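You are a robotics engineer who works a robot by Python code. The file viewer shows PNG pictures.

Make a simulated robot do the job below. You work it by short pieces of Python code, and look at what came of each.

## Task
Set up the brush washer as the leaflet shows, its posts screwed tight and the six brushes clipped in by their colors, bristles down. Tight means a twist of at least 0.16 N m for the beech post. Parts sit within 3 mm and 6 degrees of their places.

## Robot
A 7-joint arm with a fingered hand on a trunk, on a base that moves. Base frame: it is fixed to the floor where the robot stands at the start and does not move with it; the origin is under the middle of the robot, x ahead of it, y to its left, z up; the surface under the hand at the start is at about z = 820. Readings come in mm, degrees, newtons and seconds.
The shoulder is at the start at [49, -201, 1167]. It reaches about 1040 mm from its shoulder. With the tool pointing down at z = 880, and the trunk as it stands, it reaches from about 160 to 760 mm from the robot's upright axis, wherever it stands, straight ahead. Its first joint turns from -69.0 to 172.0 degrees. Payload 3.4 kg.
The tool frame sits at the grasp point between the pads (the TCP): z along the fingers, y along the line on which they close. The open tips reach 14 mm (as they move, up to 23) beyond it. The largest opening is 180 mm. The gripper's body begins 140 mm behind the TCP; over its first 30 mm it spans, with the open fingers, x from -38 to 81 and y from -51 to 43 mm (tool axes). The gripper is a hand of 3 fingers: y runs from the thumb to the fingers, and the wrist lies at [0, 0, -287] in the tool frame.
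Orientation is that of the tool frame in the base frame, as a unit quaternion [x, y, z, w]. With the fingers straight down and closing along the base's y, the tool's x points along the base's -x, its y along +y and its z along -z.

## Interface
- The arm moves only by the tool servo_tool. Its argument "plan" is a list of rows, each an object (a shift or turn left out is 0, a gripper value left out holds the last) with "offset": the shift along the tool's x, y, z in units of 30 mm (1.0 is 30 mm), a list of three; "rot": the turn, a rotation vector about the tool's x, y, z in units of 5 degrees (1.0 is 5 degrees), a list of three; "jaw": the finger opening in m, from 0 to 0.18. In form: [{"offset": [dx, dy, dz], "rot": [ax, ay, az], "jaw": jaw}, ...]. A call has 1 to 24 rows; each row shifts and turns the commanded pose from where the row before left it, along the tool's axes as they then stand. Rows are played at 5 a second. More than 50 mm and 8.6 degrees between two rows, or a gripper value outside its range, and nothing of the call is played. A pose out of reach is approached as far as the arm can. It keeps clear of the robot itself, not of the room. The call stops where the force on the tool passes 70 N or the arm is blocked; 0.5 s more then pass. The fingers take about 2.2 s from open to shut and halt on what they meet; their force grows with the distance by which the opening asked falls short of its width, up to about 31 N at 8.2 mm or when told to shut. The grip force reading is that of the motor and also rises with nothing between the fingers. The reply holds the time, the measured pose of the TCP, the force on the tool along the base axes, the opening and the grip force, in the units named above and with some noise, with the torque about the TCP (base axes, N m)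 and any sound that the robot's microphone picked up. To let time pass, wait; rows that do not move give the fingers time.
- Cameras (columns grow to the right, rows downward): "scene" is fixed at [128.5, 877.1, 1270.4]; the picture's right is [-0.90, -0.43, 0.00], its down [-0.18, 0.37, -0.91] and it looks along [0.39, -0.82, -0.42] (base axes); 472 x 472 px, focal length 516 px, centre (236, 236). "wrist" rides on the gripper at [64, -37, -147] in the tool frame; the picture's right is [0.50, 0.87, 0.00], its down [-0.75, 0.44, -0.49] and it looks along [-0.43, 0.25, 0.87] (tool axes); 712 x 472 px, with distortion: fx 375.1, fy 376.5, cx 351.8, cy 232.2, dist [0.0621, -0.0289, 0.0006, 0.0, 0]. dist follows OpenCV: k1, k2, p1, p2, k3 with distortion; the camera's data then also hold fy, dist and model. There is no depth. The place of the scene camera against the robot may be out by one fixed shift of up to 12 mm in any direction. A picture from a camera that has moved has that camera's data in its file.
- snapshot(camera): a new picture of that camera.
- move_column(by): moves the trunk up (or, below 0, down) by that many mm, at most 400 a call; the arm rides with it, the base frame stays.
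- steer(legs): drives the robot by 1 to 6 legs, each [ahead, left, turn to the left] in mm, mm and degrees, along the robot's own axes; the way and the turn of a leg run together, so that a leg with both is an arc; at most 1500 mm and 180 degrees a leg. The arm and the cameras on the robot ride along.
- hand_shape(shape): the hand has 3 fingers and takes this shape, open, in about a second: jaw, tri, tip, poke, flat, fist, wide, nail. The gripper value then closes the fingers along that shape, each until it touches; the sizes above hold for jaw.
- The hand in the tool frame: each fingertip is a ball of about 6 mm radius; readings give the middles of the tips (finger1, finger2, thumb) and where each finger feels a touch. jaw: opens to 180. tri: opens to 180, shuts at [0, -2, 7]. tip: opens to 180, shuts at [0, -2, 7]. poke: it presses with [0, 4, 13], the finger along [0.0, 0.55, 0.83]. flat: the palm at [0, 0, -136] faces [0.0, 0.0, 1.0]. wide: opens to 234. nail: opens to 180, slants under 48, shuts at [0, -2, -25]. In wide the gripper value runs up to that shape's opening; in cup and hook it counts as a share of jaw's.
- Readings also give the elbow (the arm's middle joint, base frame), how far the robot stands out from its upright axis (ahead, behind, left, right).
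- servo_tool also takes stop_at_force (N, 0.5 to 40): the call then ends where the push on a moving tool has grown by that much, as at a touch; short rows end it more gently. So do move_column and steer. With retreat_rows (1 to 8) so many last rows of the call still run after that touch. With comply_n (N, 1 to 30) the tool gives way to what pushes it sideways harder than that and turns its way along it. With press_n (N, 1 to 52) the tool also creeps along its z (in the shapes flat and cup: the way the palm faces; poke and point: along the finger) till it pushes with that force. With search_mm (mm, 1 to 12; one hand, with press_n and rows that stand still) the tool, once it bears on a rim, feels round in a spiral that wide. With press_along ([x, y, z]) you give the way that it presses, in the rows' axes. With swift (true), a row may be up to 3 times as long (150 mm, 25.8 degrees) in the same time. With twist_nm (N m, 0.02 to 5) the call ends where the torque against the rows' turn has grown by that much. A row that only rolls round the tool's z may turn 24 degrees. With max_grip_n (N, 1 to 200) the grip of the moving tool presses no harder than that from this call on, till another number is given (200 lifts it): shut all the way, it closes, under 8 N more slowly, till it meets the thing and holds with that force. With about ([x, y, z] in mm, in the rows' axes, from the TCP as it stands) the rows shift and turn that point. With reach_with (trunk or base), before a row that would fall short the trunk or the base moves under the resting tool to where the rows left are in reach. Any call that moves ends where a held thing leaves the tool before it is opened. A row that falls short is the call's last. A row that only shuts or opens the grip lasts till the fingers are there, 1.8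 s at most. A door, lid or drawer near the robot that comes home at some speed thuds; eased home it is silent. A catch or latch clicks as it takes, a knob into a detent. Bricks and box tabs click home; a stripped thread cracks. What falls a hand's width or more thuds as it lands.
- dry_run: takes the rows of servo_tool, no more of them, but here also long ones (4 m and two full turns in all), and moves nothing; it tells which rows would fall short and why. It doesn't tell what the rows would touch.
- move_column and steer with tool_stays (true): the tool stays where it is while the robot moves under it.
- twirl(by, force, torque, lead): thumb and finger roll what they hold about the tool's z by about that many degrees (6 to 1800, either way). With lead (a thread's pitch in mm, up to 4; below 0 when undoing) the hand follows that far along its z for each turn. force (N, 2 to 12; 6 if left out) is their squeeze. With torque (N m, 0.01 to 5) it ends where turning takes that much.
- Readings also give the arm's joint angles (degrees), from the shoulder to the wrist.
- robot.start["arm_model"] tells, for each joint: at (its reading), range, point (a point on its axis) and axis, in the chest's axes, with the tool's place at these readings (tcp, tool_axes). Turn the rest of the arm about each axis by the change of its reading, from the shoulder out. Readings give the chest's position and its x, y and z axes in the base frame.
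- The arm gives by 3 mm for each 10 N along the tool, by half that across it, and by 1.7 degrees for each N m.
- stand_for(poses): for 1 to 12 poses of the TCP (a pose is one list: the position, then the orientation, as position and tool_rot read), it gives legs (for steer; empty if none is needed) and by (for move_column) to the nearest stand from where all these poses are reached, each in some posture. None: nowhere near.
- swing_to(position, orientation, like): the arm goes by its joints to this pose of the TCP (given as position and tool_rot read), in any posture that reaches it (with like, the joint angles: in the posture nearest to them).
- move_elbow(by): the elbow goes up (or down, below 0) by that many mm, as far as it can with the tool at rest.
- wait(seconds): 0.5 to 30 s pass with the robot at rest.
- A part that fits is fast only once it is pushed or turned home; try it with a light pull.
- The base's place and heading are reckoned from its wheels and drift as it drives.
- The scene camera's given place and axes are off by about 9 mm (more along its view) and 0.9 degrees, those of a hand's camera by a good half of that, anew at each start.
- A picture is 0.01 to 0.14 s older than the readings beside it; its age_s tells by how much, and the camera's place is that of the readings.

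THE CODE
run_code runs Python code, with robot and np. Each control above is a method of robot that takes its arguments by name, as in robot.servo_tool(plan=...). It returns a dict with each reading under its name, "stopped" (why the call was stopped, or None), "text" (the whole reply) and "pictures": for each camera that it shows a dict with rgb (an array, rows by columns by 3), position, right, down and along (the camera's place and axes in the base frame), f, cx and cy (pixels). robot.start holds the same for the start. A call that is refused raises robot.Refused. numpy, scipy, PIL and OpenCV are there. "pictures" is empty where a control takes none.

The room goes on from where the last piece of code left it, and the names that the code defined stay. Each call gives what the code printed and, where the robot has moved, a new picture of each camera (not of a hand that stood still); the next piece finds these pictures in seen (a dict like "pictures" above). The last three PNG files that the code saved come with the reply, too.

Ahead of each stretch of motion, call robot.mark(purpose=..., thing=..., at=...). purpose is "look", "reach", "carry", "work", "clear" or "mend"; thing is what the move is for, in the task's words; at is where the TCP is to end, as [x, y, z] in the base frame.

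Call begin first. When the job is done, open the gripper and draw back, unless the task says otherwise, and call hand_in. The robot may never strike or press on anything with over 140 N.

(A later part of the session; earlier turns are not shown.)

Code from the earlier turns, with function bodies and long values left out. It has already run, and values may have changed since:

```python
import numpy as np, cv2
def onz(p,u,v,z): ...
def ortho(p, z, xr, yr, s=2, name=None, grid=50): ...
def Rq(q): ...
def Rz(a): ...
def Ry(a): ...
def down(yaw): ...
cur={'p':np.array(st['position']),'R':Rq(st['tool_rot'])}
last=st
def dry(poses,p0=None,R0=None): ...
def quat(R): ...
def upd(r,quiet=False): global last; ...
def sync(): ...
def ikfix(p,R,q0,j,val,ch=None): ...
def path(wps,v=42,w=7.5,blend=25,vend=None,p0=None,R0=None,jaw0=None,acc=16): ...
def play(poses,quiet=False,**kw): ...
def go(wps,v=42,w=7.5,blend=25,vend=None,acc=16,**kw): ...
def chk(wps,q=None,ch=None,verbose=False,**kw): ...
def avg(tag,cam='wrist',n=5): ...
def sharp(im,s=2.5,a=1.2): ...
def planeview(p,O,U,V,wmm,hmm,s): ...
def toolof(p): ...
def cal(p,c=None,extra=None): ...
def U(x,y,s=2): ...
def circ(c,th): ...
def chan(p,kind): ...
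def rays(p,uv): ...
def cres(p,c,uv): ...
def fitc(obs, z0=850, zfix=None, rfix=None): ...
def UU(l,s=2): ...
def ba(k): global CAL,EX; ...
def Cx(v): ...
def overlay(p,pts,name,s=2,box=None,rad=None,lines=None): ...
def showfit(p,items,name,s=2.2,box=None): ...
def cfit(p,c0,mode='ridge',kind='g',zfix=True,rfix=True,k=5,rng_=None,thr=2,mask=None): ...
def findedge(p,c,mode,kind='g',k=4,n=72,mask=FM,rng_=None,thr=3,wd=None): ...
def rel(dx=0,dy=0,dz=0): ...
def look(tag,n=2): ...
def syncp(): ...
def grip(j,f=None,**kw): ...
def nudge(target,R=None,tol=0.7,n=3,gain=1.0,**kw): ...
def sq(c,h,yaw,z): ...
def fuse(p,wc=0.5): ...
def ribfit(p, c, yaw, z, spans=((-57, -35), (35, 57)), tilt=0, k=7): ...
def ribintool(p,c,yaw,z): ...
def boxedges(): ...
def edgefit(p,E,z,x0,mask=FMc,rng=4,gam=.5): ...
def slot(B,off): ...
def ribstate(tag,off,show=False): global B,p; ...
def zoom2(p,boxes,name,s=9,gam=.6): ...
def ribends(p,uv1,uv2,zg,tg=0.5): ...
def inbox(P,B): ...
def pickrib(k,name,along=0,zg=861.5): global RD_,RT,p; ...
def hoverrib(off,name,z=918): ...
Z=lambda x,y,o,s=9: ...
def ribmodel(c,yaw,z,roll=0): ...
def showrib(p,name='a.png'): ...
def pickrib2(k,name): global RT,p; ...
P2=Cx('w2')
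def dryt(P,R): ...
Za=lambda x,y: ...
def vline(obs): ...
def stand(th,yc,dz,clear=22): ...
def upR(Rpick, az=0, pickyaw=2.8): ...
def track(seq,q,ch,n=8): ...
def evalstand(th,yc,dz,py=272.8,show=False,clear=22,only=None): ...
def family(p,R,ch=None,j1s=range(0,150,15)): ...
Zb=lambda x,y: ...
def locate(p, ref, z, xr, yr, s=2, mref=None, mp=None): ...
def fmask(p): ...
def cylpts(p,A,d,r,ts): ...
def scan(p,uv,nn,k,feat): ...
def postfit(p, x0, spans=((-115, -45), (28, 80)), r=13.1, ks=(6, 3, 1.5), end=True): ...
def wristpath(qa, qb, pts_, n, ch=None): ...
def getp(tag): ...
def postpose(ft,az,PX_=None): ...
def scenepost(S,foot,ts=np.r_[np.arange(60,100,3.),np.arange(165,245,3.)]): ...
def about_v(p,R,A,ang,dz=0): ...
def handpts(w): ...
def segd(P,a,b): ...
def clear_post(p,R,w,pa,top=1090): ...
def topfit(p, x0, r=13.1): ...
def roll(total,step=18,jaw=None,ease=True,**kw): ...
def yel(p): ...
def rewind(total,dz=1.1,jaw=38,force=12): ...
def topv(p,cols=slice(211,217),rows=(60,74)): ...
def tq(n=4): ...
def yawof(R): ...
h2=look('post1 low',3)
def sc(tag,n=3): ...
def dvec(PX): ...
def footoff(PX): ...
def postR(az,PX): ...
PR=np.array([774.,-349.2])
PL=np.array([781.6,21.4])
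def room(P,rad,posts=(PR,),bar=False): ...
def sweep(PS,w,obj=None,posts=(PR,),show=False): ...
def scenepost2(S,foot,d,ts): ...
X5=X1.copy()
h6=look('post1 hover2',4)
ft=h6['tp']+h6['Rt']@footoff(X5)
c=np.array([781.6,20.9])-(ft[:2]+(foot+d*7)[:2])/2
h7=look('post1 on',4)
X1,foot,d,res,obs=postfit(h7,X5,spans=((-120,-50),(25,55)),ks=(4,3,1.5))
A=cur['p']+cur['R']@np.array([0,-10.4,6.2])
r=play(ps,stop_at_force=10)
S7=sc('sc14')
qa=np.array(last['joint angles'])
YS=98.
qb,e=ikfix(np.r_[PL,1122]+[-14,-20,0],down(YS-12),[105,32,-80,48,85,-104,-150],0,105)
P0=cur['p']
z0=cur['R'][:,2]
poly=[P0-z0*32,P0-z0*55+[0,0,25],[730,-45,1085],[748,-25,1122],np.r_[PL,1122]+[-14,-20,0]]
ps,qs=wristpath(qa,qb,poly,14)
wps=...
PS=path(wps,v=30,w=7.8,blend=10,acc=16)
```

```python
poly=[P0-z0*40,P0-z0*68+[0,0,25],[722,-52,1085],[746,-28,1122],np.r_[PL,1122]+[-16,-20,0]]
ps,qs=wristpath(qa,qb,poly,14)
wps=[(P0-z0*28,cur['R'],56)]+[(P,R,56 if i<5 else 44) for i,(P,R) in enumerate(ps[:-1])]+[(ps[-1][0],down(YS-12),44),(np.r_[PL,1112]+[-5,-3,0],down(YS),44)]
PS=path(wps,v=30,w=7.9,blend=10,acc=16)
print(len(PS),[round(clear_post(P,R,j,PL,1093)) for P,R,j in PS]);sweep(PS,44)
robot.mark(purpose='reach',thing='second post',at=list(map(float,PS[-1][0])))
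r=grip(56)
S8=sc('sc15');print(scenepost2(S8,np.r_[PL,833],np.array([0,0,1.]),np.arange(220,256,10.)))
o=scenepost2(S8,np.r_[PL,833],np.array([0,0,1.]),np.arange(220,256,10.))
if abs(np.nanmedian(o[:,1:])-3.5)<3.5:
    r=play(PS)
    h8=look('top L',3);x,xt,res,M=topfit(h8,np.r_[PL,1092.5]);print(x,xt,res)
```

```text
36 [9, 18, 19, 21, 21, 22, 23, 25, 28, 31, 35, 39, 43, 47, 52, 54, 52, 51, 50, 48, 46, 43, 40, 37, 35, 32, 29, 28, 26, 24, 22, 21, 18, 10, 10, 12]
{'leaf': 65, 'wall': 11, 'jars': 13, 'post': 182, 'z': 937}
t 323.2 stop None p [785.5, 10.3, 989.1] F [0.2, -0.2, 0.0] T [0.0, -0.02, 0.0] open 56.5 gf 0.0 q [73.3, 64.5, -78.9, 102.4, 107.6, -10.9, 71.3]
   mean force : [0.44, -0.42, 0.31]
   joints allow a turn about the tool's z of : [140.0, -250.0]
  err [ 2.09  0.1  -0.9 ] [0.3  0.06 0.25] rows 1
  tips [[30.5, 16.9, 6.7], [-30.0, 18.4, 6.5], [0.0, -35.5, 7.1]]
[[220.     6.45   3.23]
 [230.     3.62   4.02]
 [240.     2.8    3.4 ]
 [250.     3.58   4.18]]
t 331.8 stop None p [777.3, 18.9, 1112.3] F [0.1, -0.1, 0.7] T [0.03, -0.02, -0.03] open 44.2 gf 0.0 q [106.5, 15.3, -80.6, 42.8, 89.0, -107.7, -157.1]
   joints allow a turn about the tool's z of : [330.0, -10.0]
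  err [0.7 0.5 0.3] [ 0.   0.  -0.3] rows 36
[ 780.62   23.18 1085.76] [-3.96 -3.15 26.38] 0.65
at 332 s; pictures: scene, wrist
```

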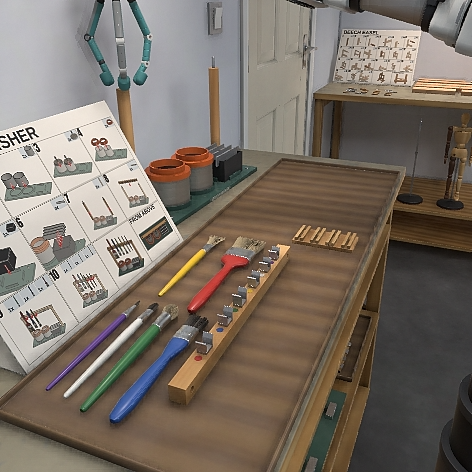

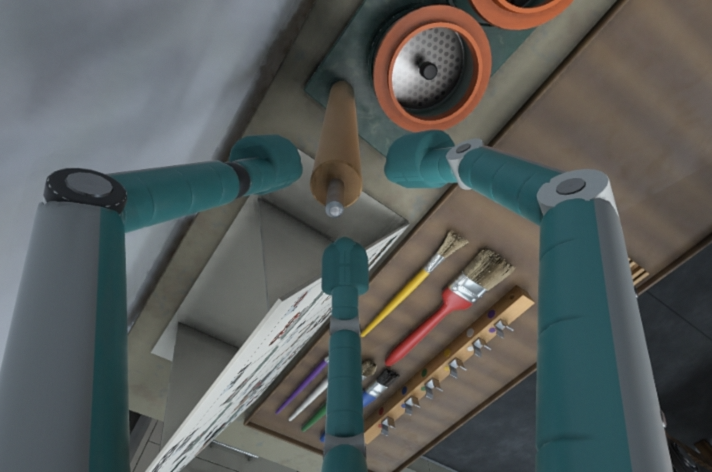

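```python
overlay(h8,[np.r_[PL,z] for z in(833,1092.5,1121)]+[x],'a.png',s=6,box=(280,60,400,230))
zoom2(h8,[(300,150,372,225)],'b.png',s=12)
```

```text
at 332 s; pictures: a.png, b.png
```

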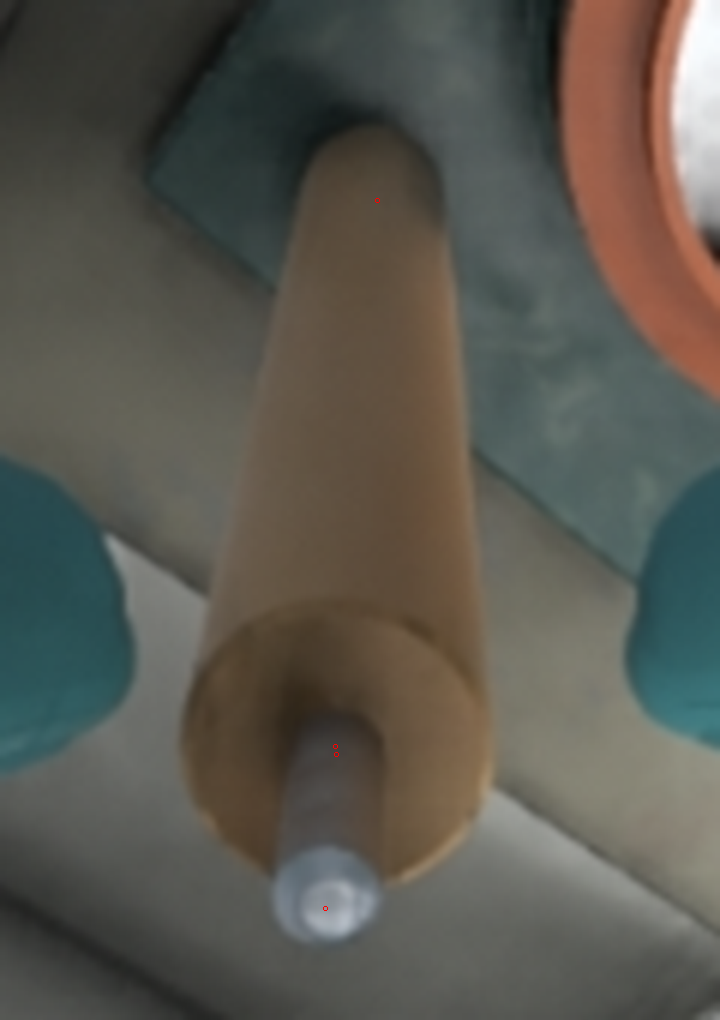

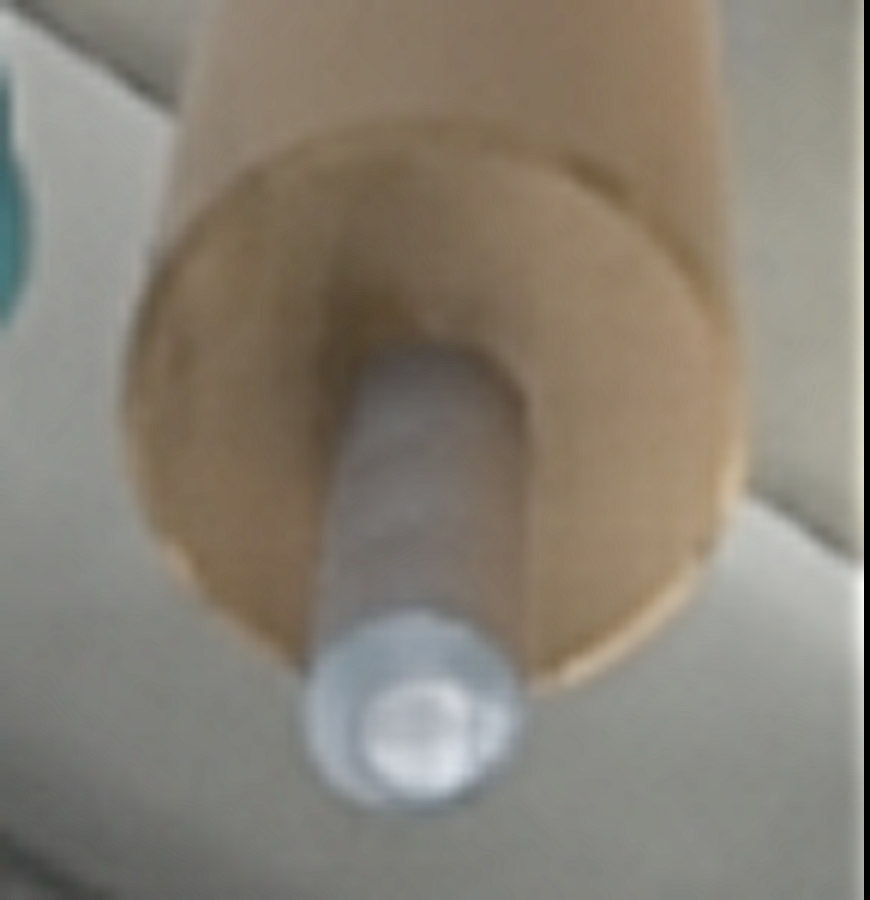

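```python
c=onz(h8,300+436/12-.5,150+412/12-.5,1092.5);print(c,h8['tp'],cur['p'])
dl=c-h8['tp'];T1=rel(dl[0],dl[1],1068-h8['tp'][2])
robot.mark(purpose='reach',thing='second post',at=list(map(float,T1)))
r=go([(T1+[0,0,32],cur['R']),(T1,cur['R'])],v=14,acc=8,blend=5,vend=4,stop_at_force=4)
h9=look('top L2',3);x,xt,res,M=topfit(h9,np.r_[PL,1092.5]);print(x,xt,res)
```

```text
[ 781.98   20.71 1092.5 ] [ 778.02   18.81 1112.14] [ 776.6   18.4 1112. ]
t 334.2 stop None p [780.9, 20.0, 1066.9] F [-0.7, 0.5, 0.0] T [-0.02, -0.02, -0.01] open 44.2 gf 0.0 q [102.4, 17.6, -80.2, 47.7, 87.7, -104.8, -154.9]
   joints allow a turn about the tool's z of : [330.0, -10.0]
  err [ 0.34 -0.3  -0.96] [ 0.   0.  -0.3] rows 5
[ 780.91   21.82 1090.96] [ -1.87  -0.02 -23.92] 0.3
at 334 s; pictures: scene, wrist
```

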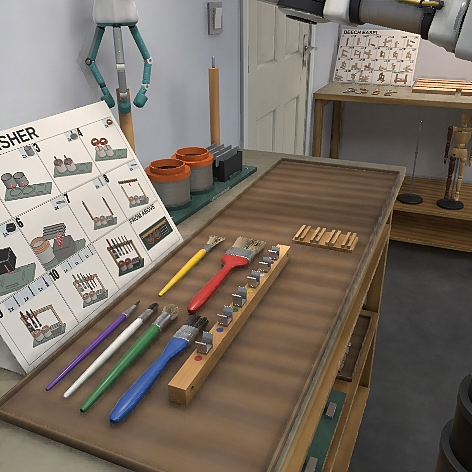

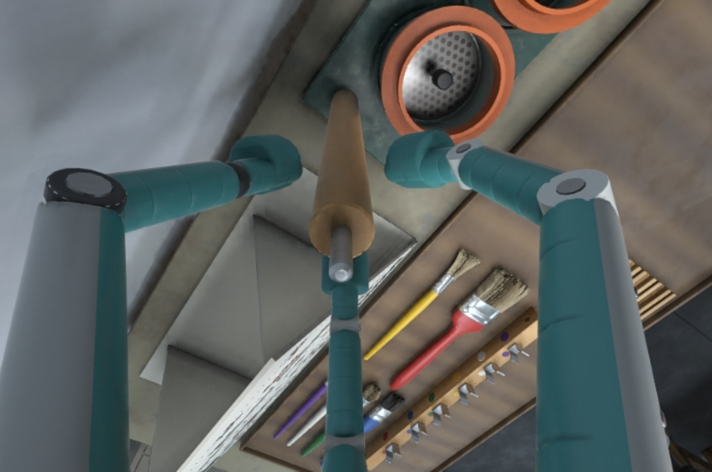

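```python
robot.mark(purpose='work',thing='second post',at=list(map(float,cur['p'])))
r=play([(rel(0,.9,0),cur['R']),(rel(0,.9,0),cur['R'],0)],max_grip_n=13);print(r['fingertips'])
Sv=[avg('l0','scene',3)]
r=roll(258,20,twist_nm=0.12);print(r['fingertips'])
Sv.append(avg('l1','scene',3))
zoom2(Sv[0],[(108,65,140,105)],'a.png',s=14,gam=1);zoom2(Sv[1],[(108,65,140,105)],'b.png',s=14,gam=1)
```

```text
t 336.2 stop None p [781.3, 23.0, 1067.1] F [1.5, 0.8, 0.2] T [0.01, -0.05, 0.01] open 21.8 gf 10.4 q [102.4, 17.5, -80.2, 47.7, 87.6, -104.7, -154.8]
   touch : [[12.0, 7.2, 7.9], [-10.1, 6.3, 7.6], [0.2, -11.8, 7.7]]
   joints allow a turn about the tool's z of : [330.0, -10.0]
  err [ 0.74  1.8  -0.76] [ 0.   0.  -0.3] rows 2
[[15.1, 8.9, 7.3], [-14.4, 9.2, 7.7], [-0.5, -16.1, 6.9]]
t 340.1 stop None p [781.1, 21.6, 1066.9] F [0.0, 0.8, -3.1] T [0.02, -0.02, 0.01] open 21.4 gf 12.7 q [102.6, 17.8, -79.0, 48.5, 86.9, -105.8, 103.5]
   touch : [[11.2, 6.1, 6.2], [-11.4, 6.0, 6.8], [0.0, -12.3, 6.5]]
   joints allow a turn about the tool's z of : [70.0, -270.0]
[[15.1, 7.7, 7.3], [-13.7, 8.1, 7.0], [-0.5, -16.1, 6.9]]
at 340 s; pictures: scene, wrist, a.png, b.png
```

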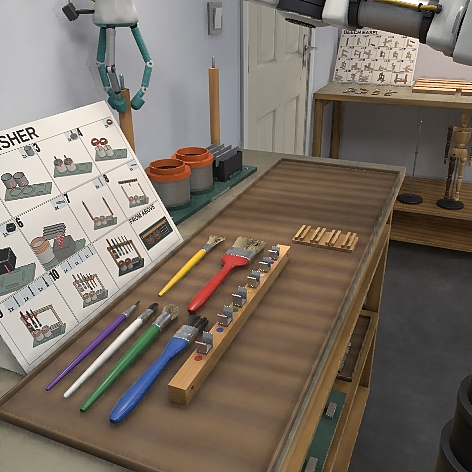

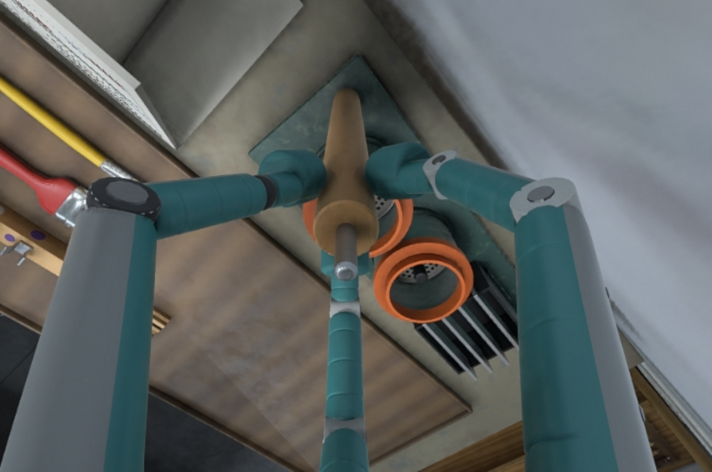

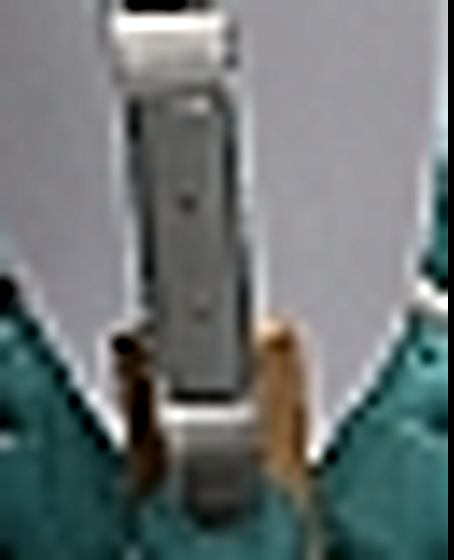

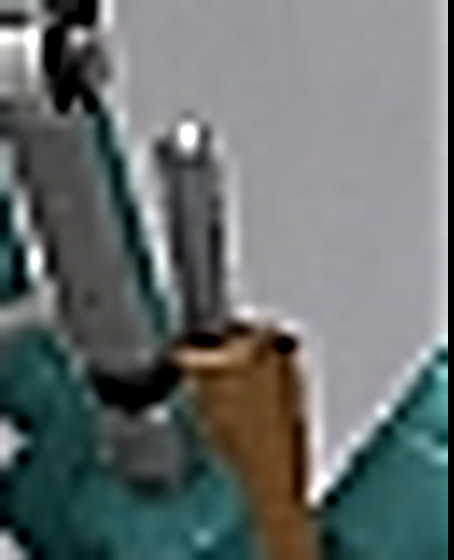

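```python
tv=lambda p:topv(p,slice(123,128),(83,96))
print(tv(getp('sc15')[0]),tv(Sv[1]))
robot.mark(purpose='work',thing='second post',at=list(map(float,cur['p'])))
for k in range(4):
    r=rewind(258,0.9,jaw=37,force=13)
    if r['stopped'] or np.linalg.norm(r['force'])>8: break
    r=roll(258,20 if k<3 else 17,twist_nm=0.11);print(r['fingertips'],tv(avg('l%d'%(k+2),'scene',3)))
    f=np.array(r['fingertips'])
    if r['stopped'] or np.linalg.norm(r['force'])>8 or f[0,0]<7 or f[1,0]>-7: break
```

```text
87.42829457364341 88.2936046511628
t 345.3 stop None p [781.5, 21.7, 1067.5] F [0.5, -0.6, -0.4] T [0.01, 0.0, -0.03] open 22.6 gf 9.1 q [104.2, 17.8, -81.0, 48.3, 88.8, -105.2, -154.5]
   touch : [[11.6, 5.9, 7.0], [-10.8, 7.4, 7.9], [-0.7, -13.6, 7.0]]
   joints allow a turn about the tool's z of : [330.0, -10.0]
t 348.6 stop None p [780.4, 22.3, 1066.6] F [0.7, -0.1, 0.2] T [-0.03, -0.02, 0.04] open 23.3 gf 9.0 q [102.5, 17.5, -77.3, 48.0, 85.7, -106.7, 103.3]
   touch : [[10.8, 6.3, 7.6], [-11.5, 7.3, 7.7], [-0.7, -12.2, 6.0]]
   joints allow a turn about the tool's z of : [70.0, -270.0]
[[12.9, 9.2, 7.0], [-15.5, 8.2, 6.8], [0.8, -16.1, 6.5]] 88.35208333333334
t 353.9 stop None p [780.3, 22.2, 1066.1] F [0.9, -0.5, -0.8] T [0.01, 0.0, 0.02] open 24.2 gf 9.1 q [102.2, 17.8, -77.9, 48.4, 86.3, -105.8, -154.5]
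   touch : [[11.6, 5.7, 7.2], [-9.8, 6.5, 6.1], [-0.3, -13.2, 6.0]]
   joints allow a turn about the tool's z of : [330.0, -10.0]
t 357.2 stop None p [781.1, 21.2, 1065.5] F [1.3, -0.6, 0.3] T [0.0, 0.0, 0.03] open 24.3 gf 8.5 q [99.8, 16.6, -70.2, 47.8, 79.4, -109.5, 102.9]
   touch : [[11.2, 7.5, 7.0], [-10.5, 5.6, 7.4], [0.7, -13.5, 6.1]]
   joints allow a turn about the tool's z of : [70.0, -270.0]
[[13.9, 8.4, 6.6], [-13.7, 9.0, 7.3], [-0.3, -16.9, 6.0]] 88.82532051282051
t 362.2 stop None p [781.9, 22.2, 1067.1] F [0.7, 0.1, 0.1] T [-0.01, 0.01, -0.01] open 23.2 gf 8.9 q [104.1, 17.5, -79.3, 47.9, 87.8, -106.4, -154.3]
   touch : [[11.3, 6.6, 7.4], [-10.5, 5.4, 6.5], [0.0, -14.3, 7.3]]
   joints allow a turn about the tool's z of : [330.0, -10.0]
t 365.7 stop None p [782.3, 20.0, 1065.8] F [-1.2, -1.5, -0.6] T [-0.04, 0.01, 0.04] open 23.5 gf 9.4 q [103.0, 17.2, -75.5, 47.9, 84.3, -108.2, 103.3]
   touch : [[10.4, 6.2, 6.8], [-9.9, 6.8, 6.8], [-0.9, -12.7, 5.5]]
   joints allow a turn about the tool's z of : [70.0, -270.0]
[[13.4, 8.2, 7.2], [-13.9, 8.6, 6.3], [-0.1, -16.9, 5.3]] 89.75778816199377
t 370.9 stop None p [781.1, 21.9, 1064.4] F [1.3, 0.3, 1.0] T [0.0, 0.01, 0.02] open 21.9 gf 9.1 q [103.8, 18.3, -78.3, 49.6, 87.1, -106.4, -153.7]
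   touch : [[11.4, 6.5, 6.6], [-10.4, 6.5, 6.3], [0.6, -12.3, 7.0]]
   joints allow a turn about the tool's z of : [330.0, -10.0]
t 374.8 stop None p [781.1, 22.6, 1064.3] F [-1.5, -2.0, -0.3] T [0.02, 0.01, 0.05] open 20.9 gf 9.1 q [101.7, 17.1, -73.6, 48.1, 82.7, -108.5, 103.2]
   touch : [[10.8, 6.7, 6.5], [-10.5, 6.0, 7.1], [0.5, -11.3, 6.8]]
   joints allow a turn about the tool's z of : [70.0, -270.0]
[[14.2, 7.9, 6.8], [-14.3, 7.7, 7.0], [0.2, -15.8, 7.3]] 90.32913165266106
at 375 s; pictures: scene, wrist
```

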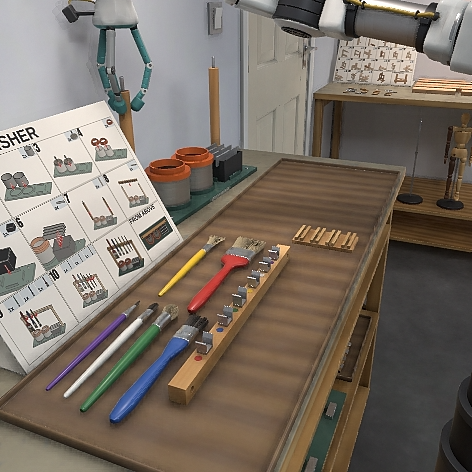

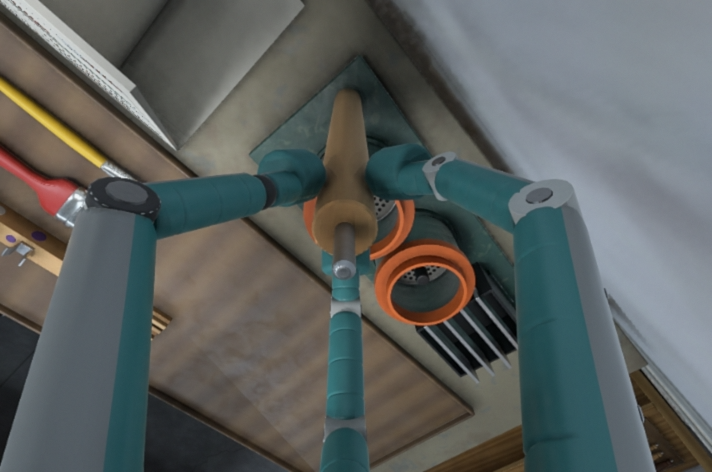

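```python
r=rewind(258,0.7,jaw=37,force=15.5)
if r['gripper_force']<13: r=grip(0,15.5)
j0=r['joint angles'][6]
rows=[{'rot':[0,0,a/5]} for a in [8,15,15,15,15,12,8]+[5]*17]
r=robot.servo_tool(plan=rows,twist_nm=0.22);upd(r);print('turned',r['joint angles'][6]-j0,r['fingertips'])
M=cur['R'].T@Rq(r['tool_rot']);cur['R']=cur['R']@Rz(np.degrees(np.arctan2(M[1,0],M[0,0])))
if r['stopped']: sync()
```

```text
t 380.2 stop None p [780.9, 22.8, 1064.1] F [-0.1, 1.3, 0.0] T [0.01, 0.01, 0.01] open 24.6 gf 10.5 q [103.3, 17.7, -78.3, 48.5, 86.6, -106.6, -154.1]
   touch : [[10.8, 7.3, 6.7], [-11.4, 5.2, 6.9], [1.1, -13.6, 6.5]]
   joints allow a turn about the tool's z of : [330.0, -10.0]
t 380.6 stop None p [780.8, 22.8, 1064.2] F [-1.0, 0.8, -0.3] T [-0.01, -0.06, 0.02] open 24.0 gf 10.4 q [103.3, 17.7, -78.3, 48.6, 86.6, -106.6, -154.1]
   mean force : [-0.16, 0.37, 0.14]
   touch : [[10.8, 5.5, 6.5], [-10.6, 6.0, 7.0], [0.6, -14.2, 7.2]]
   joints allow a turn about the tool's z of : [330.0, -10.0]
  err [0.24 1.6  0.64] [-0.01  0.16 -0.13] rows 1
  tips [[14.2, 7.9, 6.8], [-14.3, 7.7, 7.0], [-0.2, -17.2, 7.0]]
t 386.0 stop stopped in row 22: the torque grew by the amount asked; the commanded pose is now the measured one p [780.9, 22.4, 1062.6] F [0.9, -0.1, -0.6] T [0.0, -0.03, 0.28] open 24.0 gf 15.3 q [103.3, 17.5, -76.3, 48.2, 85.3, -107.7, 3.3]
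   touch : [[11.0, 5.0, 6.6], [-10.2, 7.8, 5.6], [0.7, -13.0, 6.6]]
   joints allow a turn about the tool's z of : [170.0, -170.0]
   stopped in row 22 : the torque grew by the amount asked; the commanded pose is now the measured one
turned 157.4 [[13.9, 5.9, 6.1], [-12.5, 9.9, 6.1], [0.0, -16.1, 6.1]]
at 386 s; pictures: scene, wrist
```

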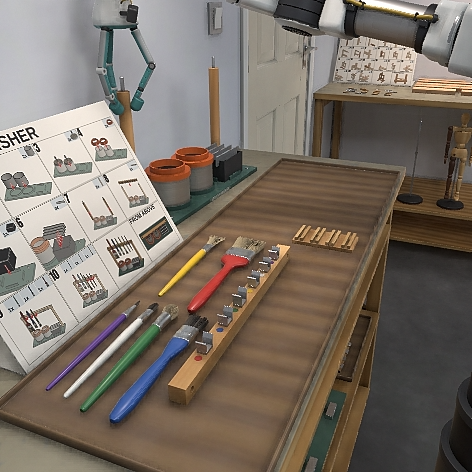

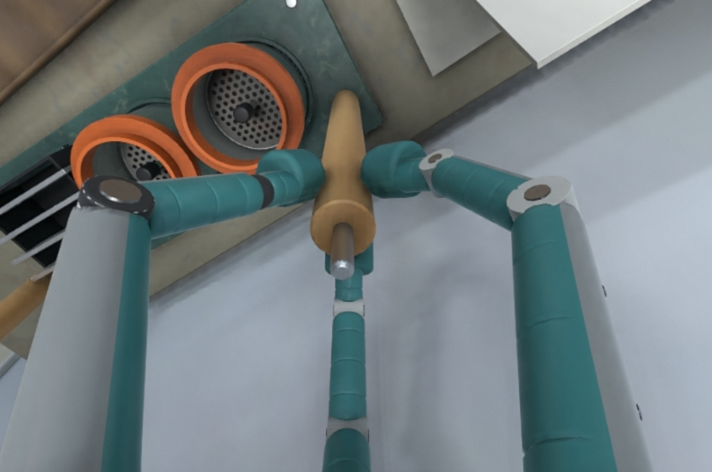

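```python
robot.mark(purpose='clear',thing='second post',at=list(map(float,cur['p'])))
r=grip(44)
hA=look('L done',4);x,xt,res,M=topfit(hA,np.r_[PL,1087]);print(x,xt,res)
S9=sc('sc16',6)
ortho(h2,850.5,(370,470),(50,420),s=4,name='a.png',grid=10)
ortho(P2,850.5,(350,600),(30,570),s=2.8,name='b.png',grid=20)
overlay(S9,[],'c.png',s=8,box=(150,230,310,420))
```

```text
t 388.0 stop None p [780.9, 22.6, 1062.1] F [-0.1, -0.1, -0.7] T [-0.02, -0.01, -0.03] open 45.8 gf 0.1 q [103.3, 17.3, -76.4, 47.8, 85.2, -107.7, 3.4]
   mean force : [0.34, -0.3, -0.44]
   joints allow a turn about the tool's z of : [170.0, -170.0]
  err [ 0.   0.2 -0.5] [-0.12 -0.2  -0.51] rows 1
  tips [[24.3, 13.5, 7.6], [-22.8, 14.3, 6.6], [0.3, -27.7, 6.6]]
[ 781.26   21.03 1087.43] [ -0.81  -0.25 -24.82] 0.1
at 388 s; pictures: scene, wrist, a.png, b.png, c.png
```

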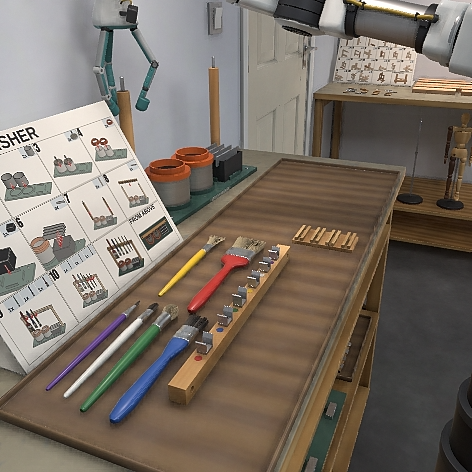

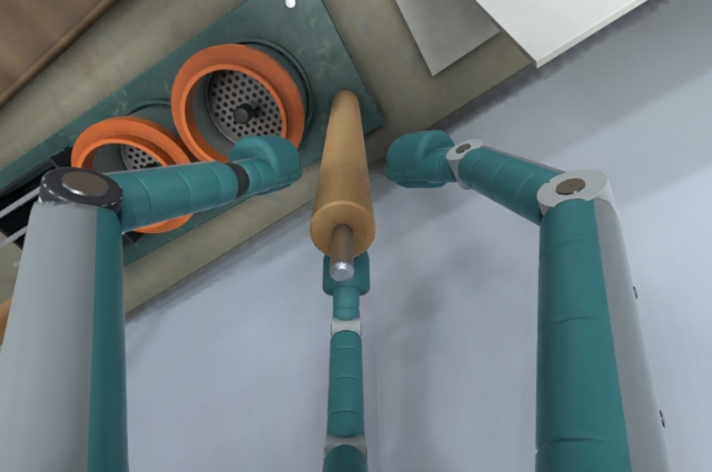

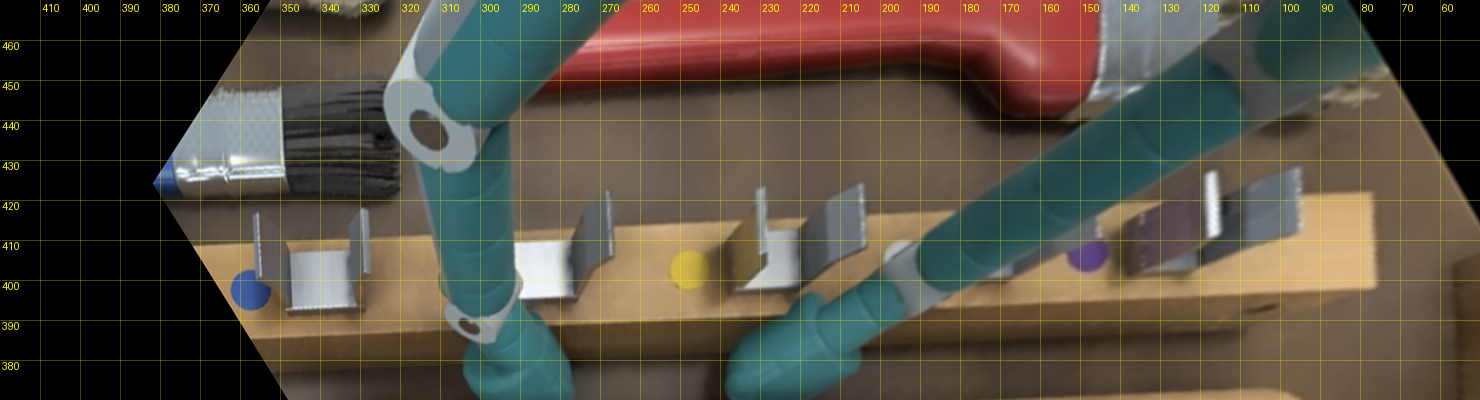

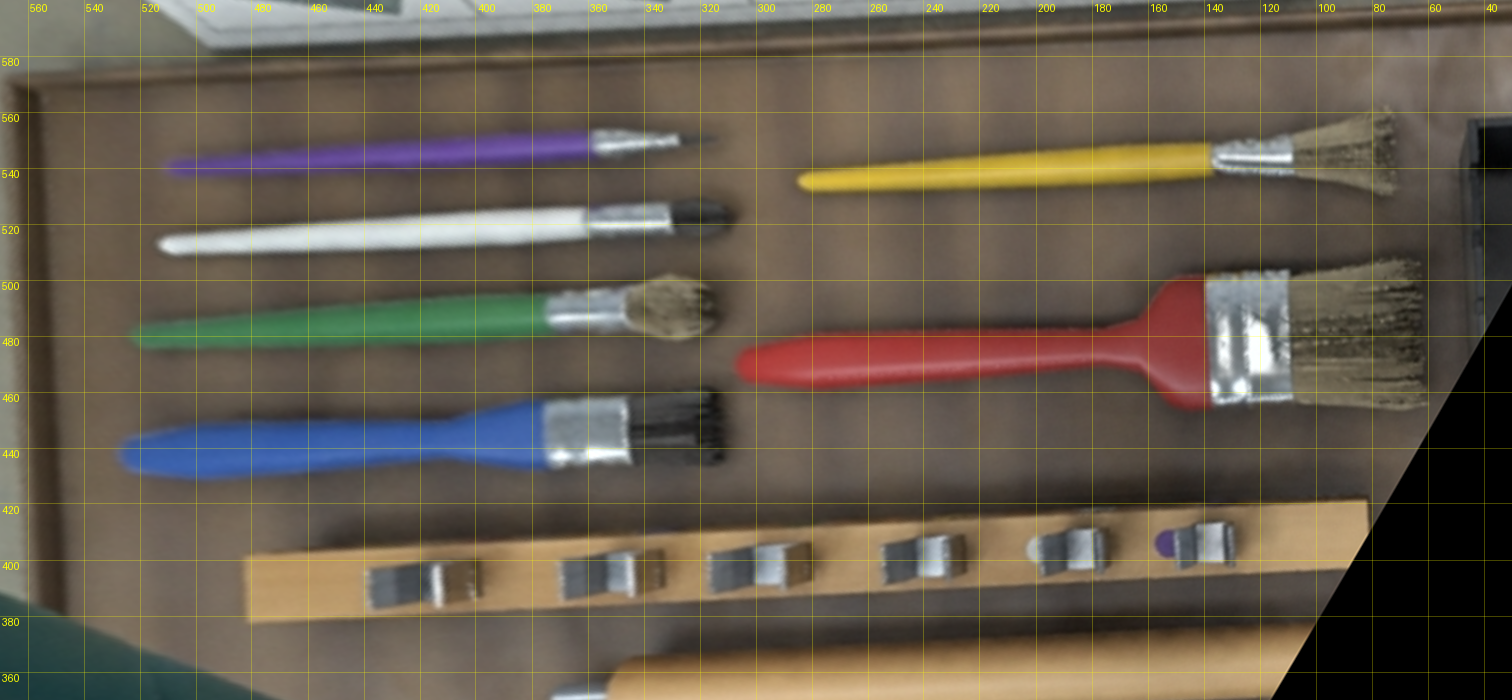

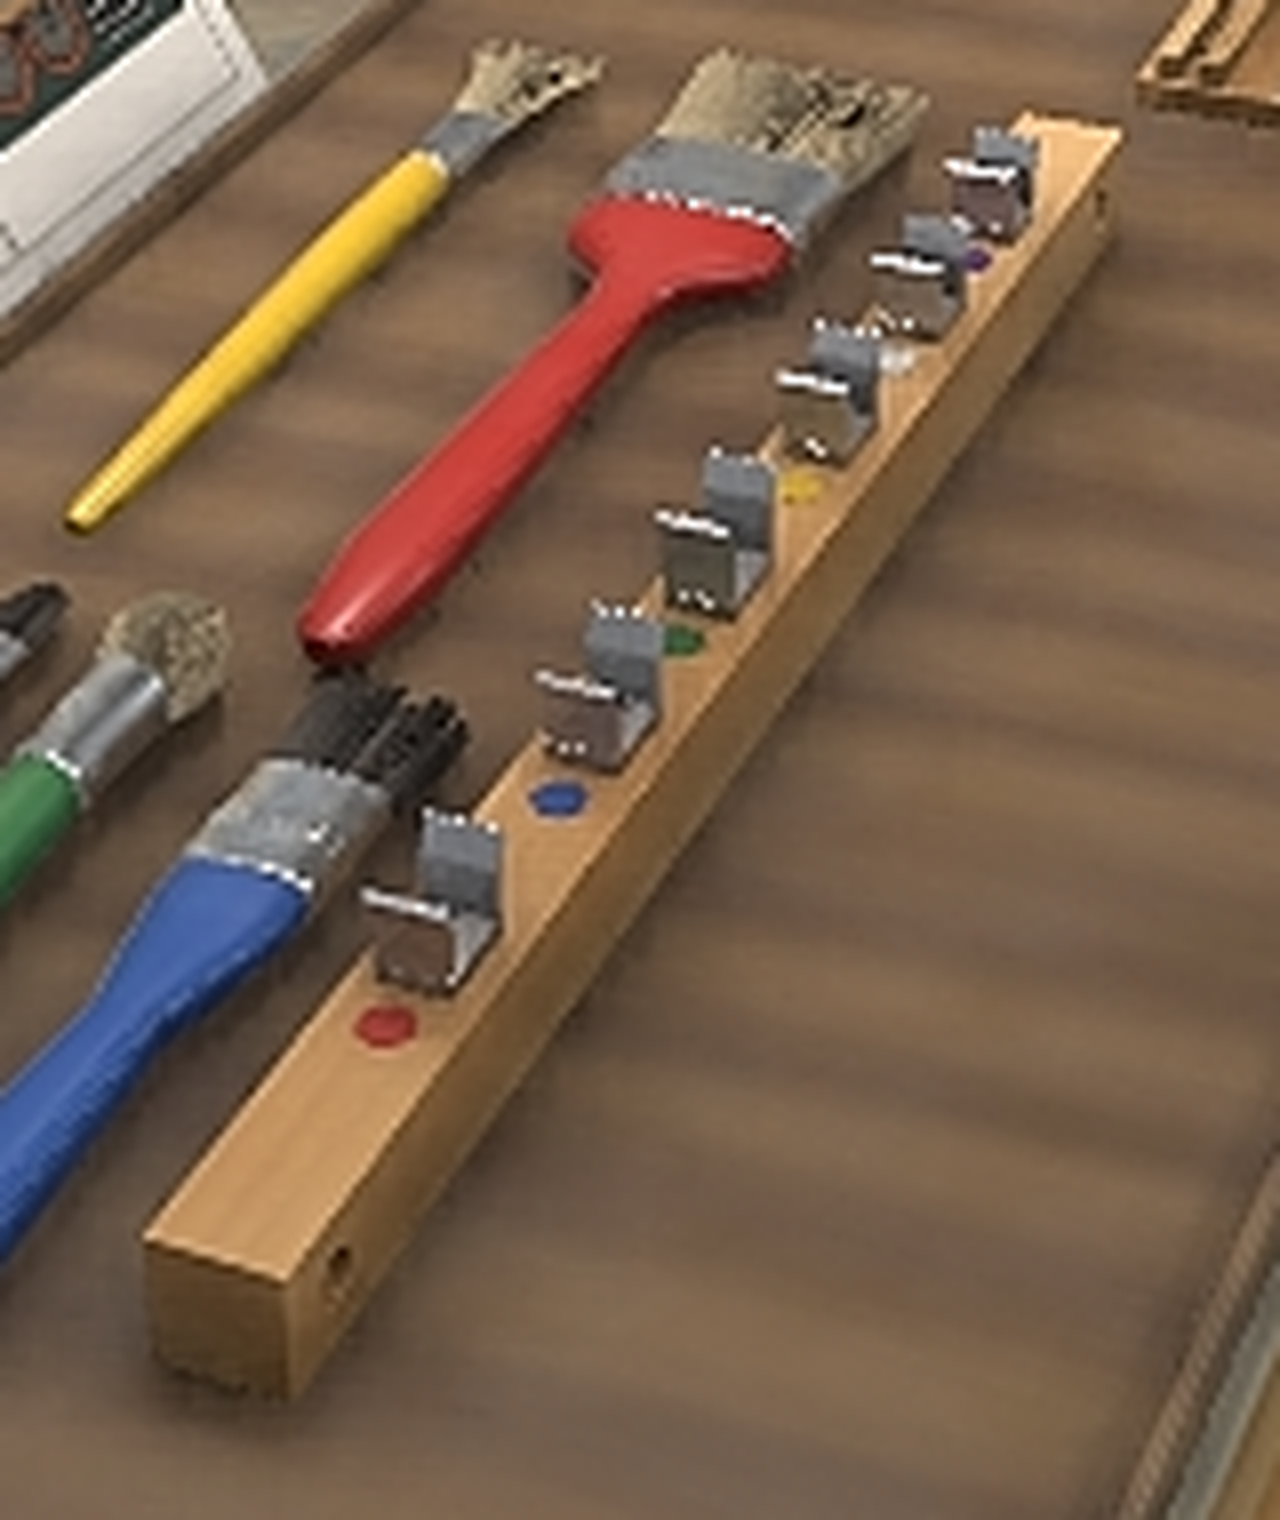

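```python
PL=np.array([781.4,21.0]);PR=PL+(np.array([775.6,-344.2])-np.array([783.2,26.9]));print(PR,np.linalg.norm(PL-PR))
overlay(hA,[np.r_[PR,z] for z in(900,950,1000)],'a.png',s=3,box=(0,200,200,400),rad=13)
BAZ=-1.15
def barR(yaw): # tool orientation at the posts for a pick with this yaw (bar along 92.6)
    return Rz(BAZ)@Ry(-90)@Rz(-2.6)@down(yaw)
for yw in(272.6,92.6):
    R_=barR(yw);print(yw,R_.round(2).T)
    print(' pick');family([404,276,845],down(yw),j1s=(75,95,115))
    print(' place');family([773,-164,1105],R_,j1s=(45,60,75,90,105,120))
```

```text
[ 773.8 -350.1] 371.17781453098723
272.6 [[ 0.02  1.   -0.  ]
 [ 0.    0.    1.  ]
 [ 1.   -0.02 -0.  ]]
 pick
   [  75.   19.  -82.  128.   76. -103.  106.] m 12 el [ 424.  -85. 1063.]
   [ 95.  19. -99. 128.  85. -83. 109.] m 16 el [ 444.  -87. 1181.]
   [ 115.   13. -117.  128.   93.  -61.  110.] m 16 el [ 431.  -49. 1303.]
   [  75.   17.  -76.  106. -106.  102.  -95.] m 13 el [ 427.  -74. 1065.]
   [ 95.  17. -98. 106. -92.  82. -91.] m 33 el [ 446.  -75. 1182.]
   [ 115.   11. -120.  106.  -76.   60.  -94.] m 27 el [ 432.  -37. 1302.]
 place
   [ 45.  72. -54. 111. -25. -39. 100.] m 33 el [ 188. -360. 1087.]
   [ 60.  75. -72. 110. -27. -40. 108.] m 34 el [ 192. -366. 1120.]
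   [ 75.  76. -89. 110. -29. -41. 114.] m 34 el [ 196. -368. 1144.]
   [  90.   76. -106.  110.  -30.  -42.  119.] m 34 el [ 200. -369. 1166.]
   [ 105.   75. -123.  110.  -32.  -44.  124.] m 24 el [ 205. -367. 1189.]
   [ 120.   73. -141.  110.  -33.  -45.  131.] m 6 el [ 213. -362. 1220.]
92.6 [[-0.02 -1.   -0.  ]
 [-0.    0.   -1.  ]
 [ 1.   -0.02 -0.  ]]
 pick
   [  75.   19.  -82.  128.   76. -103.  -74.] m 12 el [ 424.  -85. 1063.]
   [ 95.  19. -99. 128.  85. -83. -71.] m 16 el [ 444.  -87. 1181.]
   [ 115.   13. -117.  128.   93.  -61.  -70.] m 16 el [ 431.  -49. 1303.]
   [  75.   17.  -76.  106. -106.  102.   85.] m 13 el [ 427.  -74. 1065.]
   [ 95.  17. -98. 106. -92.  82.  89.] m 33 el [ 446.  -75. 1182.]
   [ 115.   11. -120.  106.  -76.   60.   86.] m 27 el [ 432.  -37. 1302.]
 place
   [ 45.  72. -54. 111. -25. -39. -80.] m 33 el [ 188. -360. 1087.]
   [ 60.  75. -72. 111. -27. -40. -72.] m 33 el [ 192. -366. 1120.]
   [ 75.  76. -89. 110. -29. -41. -66.] m 34 el [ 196. -368. 1144.]
   [  90.   76. -106.  110.  -30.  -42.  -61.] m 34 el [ 200. -369. 1166.]
   [ 105.   75. -123.  110.  -32.  -44.  -56.] m 24 el [ 205. -367. 1189.]
   [ 120.   73. -141.  110.  -33.  -45.  -50.] m 6 el [ 213. -362. 1220.]
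at 388 s; pictures: a.png
```

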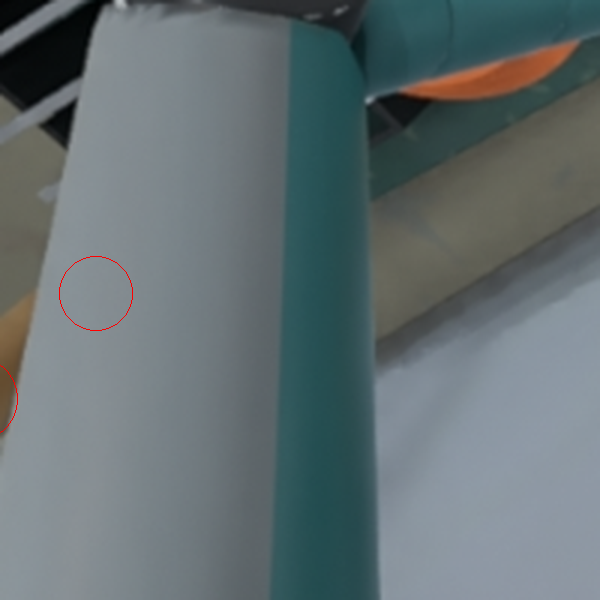

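```python
RF=down(92.6);y0=yawof(cur['R']);print(y0)
wps=[([780,22,1098],down(y0),44),([740,-3,1112],down(y0+3),44),([560,105,1030],down(y0+80),48),([410,262,925],down(y0+148),50),([396,274,900],RF,50)]
PS=path(wps,v=44,w=7.9,blend=22,acc=16)
print(len(PS),[round(clear_post(P,R,j,PL,1088)) for P,R,j in PS[:9]]);sweep(PS,44);dry(PS[1::2]+[PS[-1]]);chk(wps)
robot.mark(purpose='reach',thing='crossbar',at=[396.,274,900])
r=play(PS)
b1=look('bar hover',4);ortho(b1,850.5,(350,500),(200,560),s=4,name='a.png',grid=10)
```

```text
300.25384630764586
24 [7, 8, 21, 20, 21, 31, 48, 70, 92]
{'leaf': 35, 'wall': 17, 'jars': 141, 'post': 307, 'z': 887}
every row is in reach
fingertips at the last pose, as now bent (base frame): [[386.0, 251.0, 890.0], [384.0, 299.0, 890.0], [427.0, 277.0, 890.0]]
chk worst 0.0 margin 7.3 end q [104.96  19.09 -98.29 130.12  94.34 -79.97 -70.23]
t 393.8 stop None p [399.4, 274.5, 896.1] F [0.5, 0.2, -0.3] T [0.01, 0.01, 0.03] open 50.6 gf 0.0 q [92.7, 18.7, -90.0, 128.8, 88.5, -91.0, -69.5]
   joints allow a turn about the tool's z of : [240.0, -100.0]
  err [ 3.4  0.5 -3.9] [-0.32 -0.17 -0.66] rows 24
at 394 s; pictures: scene, wrist, a.png
```

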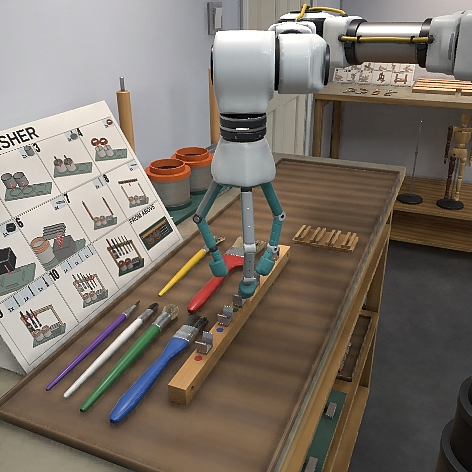

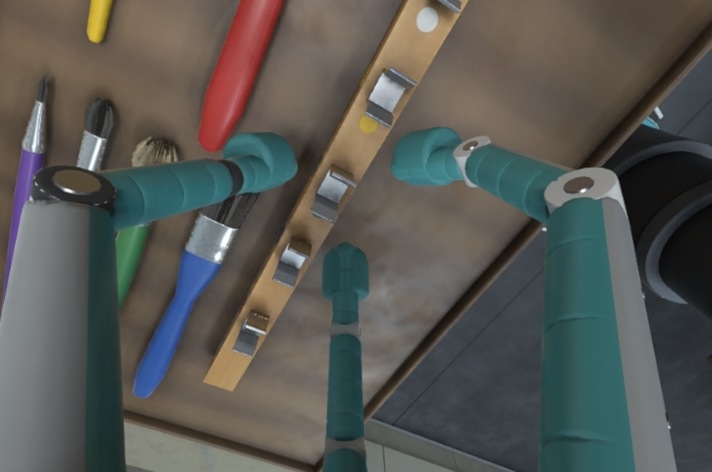

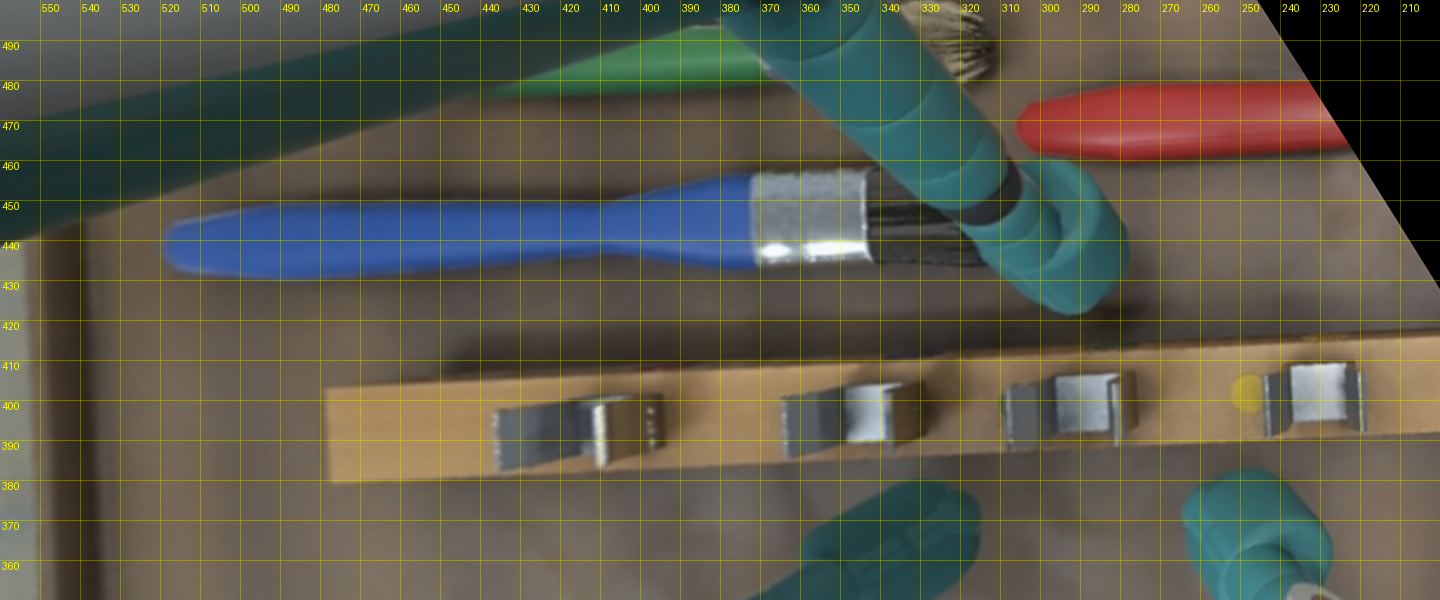

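```python
print(b1['tp'],yawof(b1['Rt']))
dl=np.array([395.3,277,845.5])-b1['tp'];T1=cur['p']+dl;R1=Rz(92.76-yawof(b1['Rt']))@cur['R']
robot.mark(purpose='reach',thing='crossbar',at=[395.3,277,845.5])
r=go([(T1+[0,0,30],R1),(T1,R1)],v=18,acc=9,blend=8,vend=4,stop_at_force=5)
b2=look('bar low',4);print(b2['tp'],yawof(b2['Rt']));ortho(b2,850.5,(350,470),(200,500),s=5,name='a.png',grid=10)
```

```text
[399.46 274.73 896.34] 91.98374161496065
t 396.3 stop None p [395.2, 277.3, 846.6] F [-0.2, 0.5, 0.4] T [-0.01, 0.03, 0.04] open 50.6 gf 0.1 q [88.2, 18.3, -95.0, 128.3, 81.3, -88.5, -70.2]
   joints allow a turn about the tool's z of : [250.0, -100.0]
  err [ 3.36  1.03 -2.56] [-0.08 -0.08 -0.38] rows 5
[395.53 277.64 846.49] 93.02019831848452
at 396 s; pictures: scene, wrist, a.png
```

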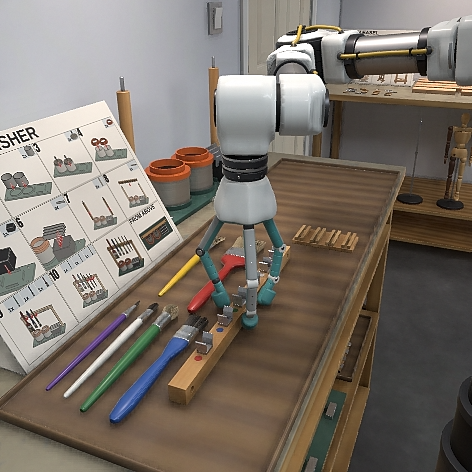

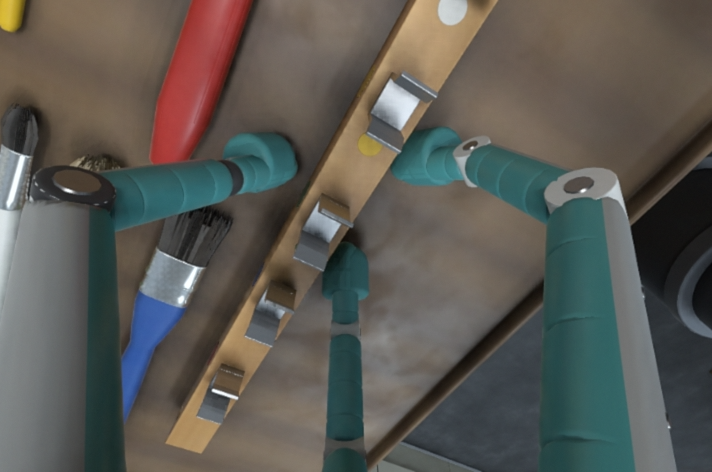

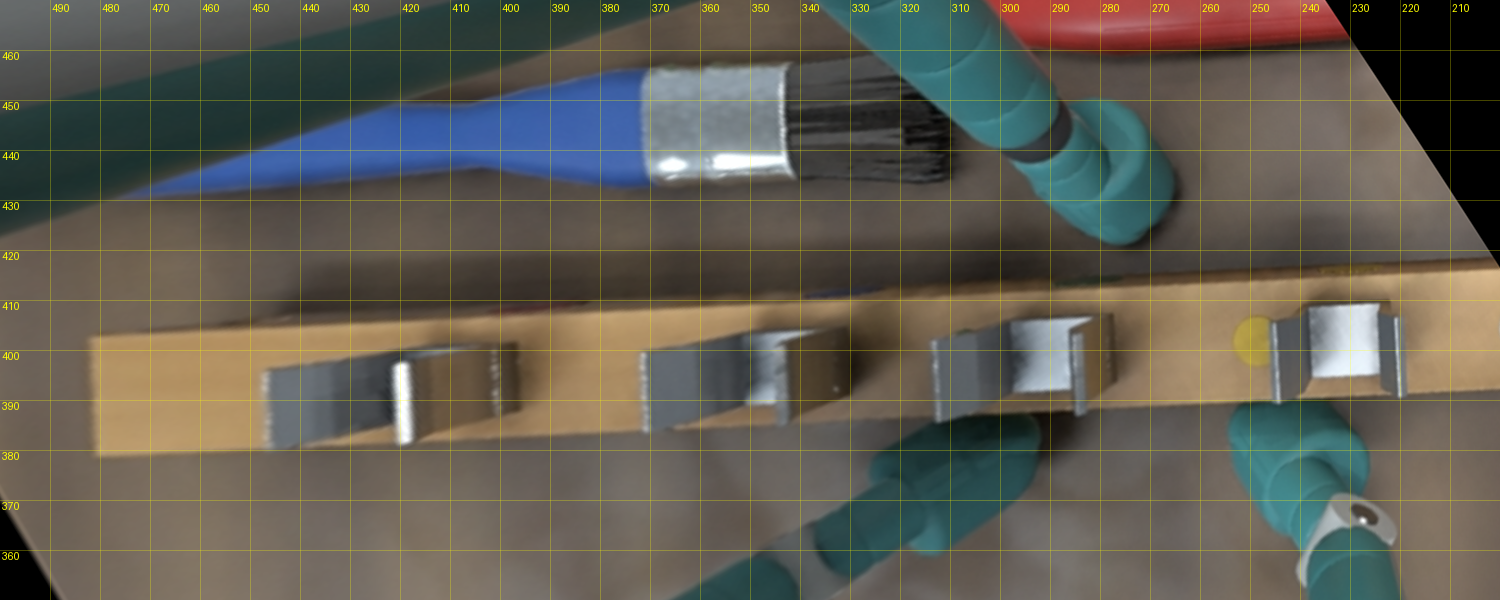

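```python
r=play([(cur['p'],cur['R'],26)]+[(cur['p'],cur['R'])]*2,max_grip_n=24);print(r['fingertips'])
```

```text
t 397.9 stop None p [394.7, 276.9, 846.8] F [-1.3, -0.7, 0.4] T [-0.03, 0.01, 0.01] open 28.9 gf 13.2 q [88.2, 18.3, -95.0, 128.4, 81.2, -88.5, -70.1]
   mean force : [-0.2, 0.06, 0.15]
   touch : [[4.2, 4.1, 5.2], [-5.3, 4.0, 5.1], [-0.3, -21.5, 5.0]]
   joints allow a turn about the tool's z of : [250.0, -100.0]
  err [ 2.86  0.63 -2.36] [-0.08 -0.08 -0.38] rows 3
[[5.2, 6.3, 3.7], [-5.9, 6.7, 3.8], [0.3, -23.8, 7.9]]
at 398 s; pictures: scene, wrist
```

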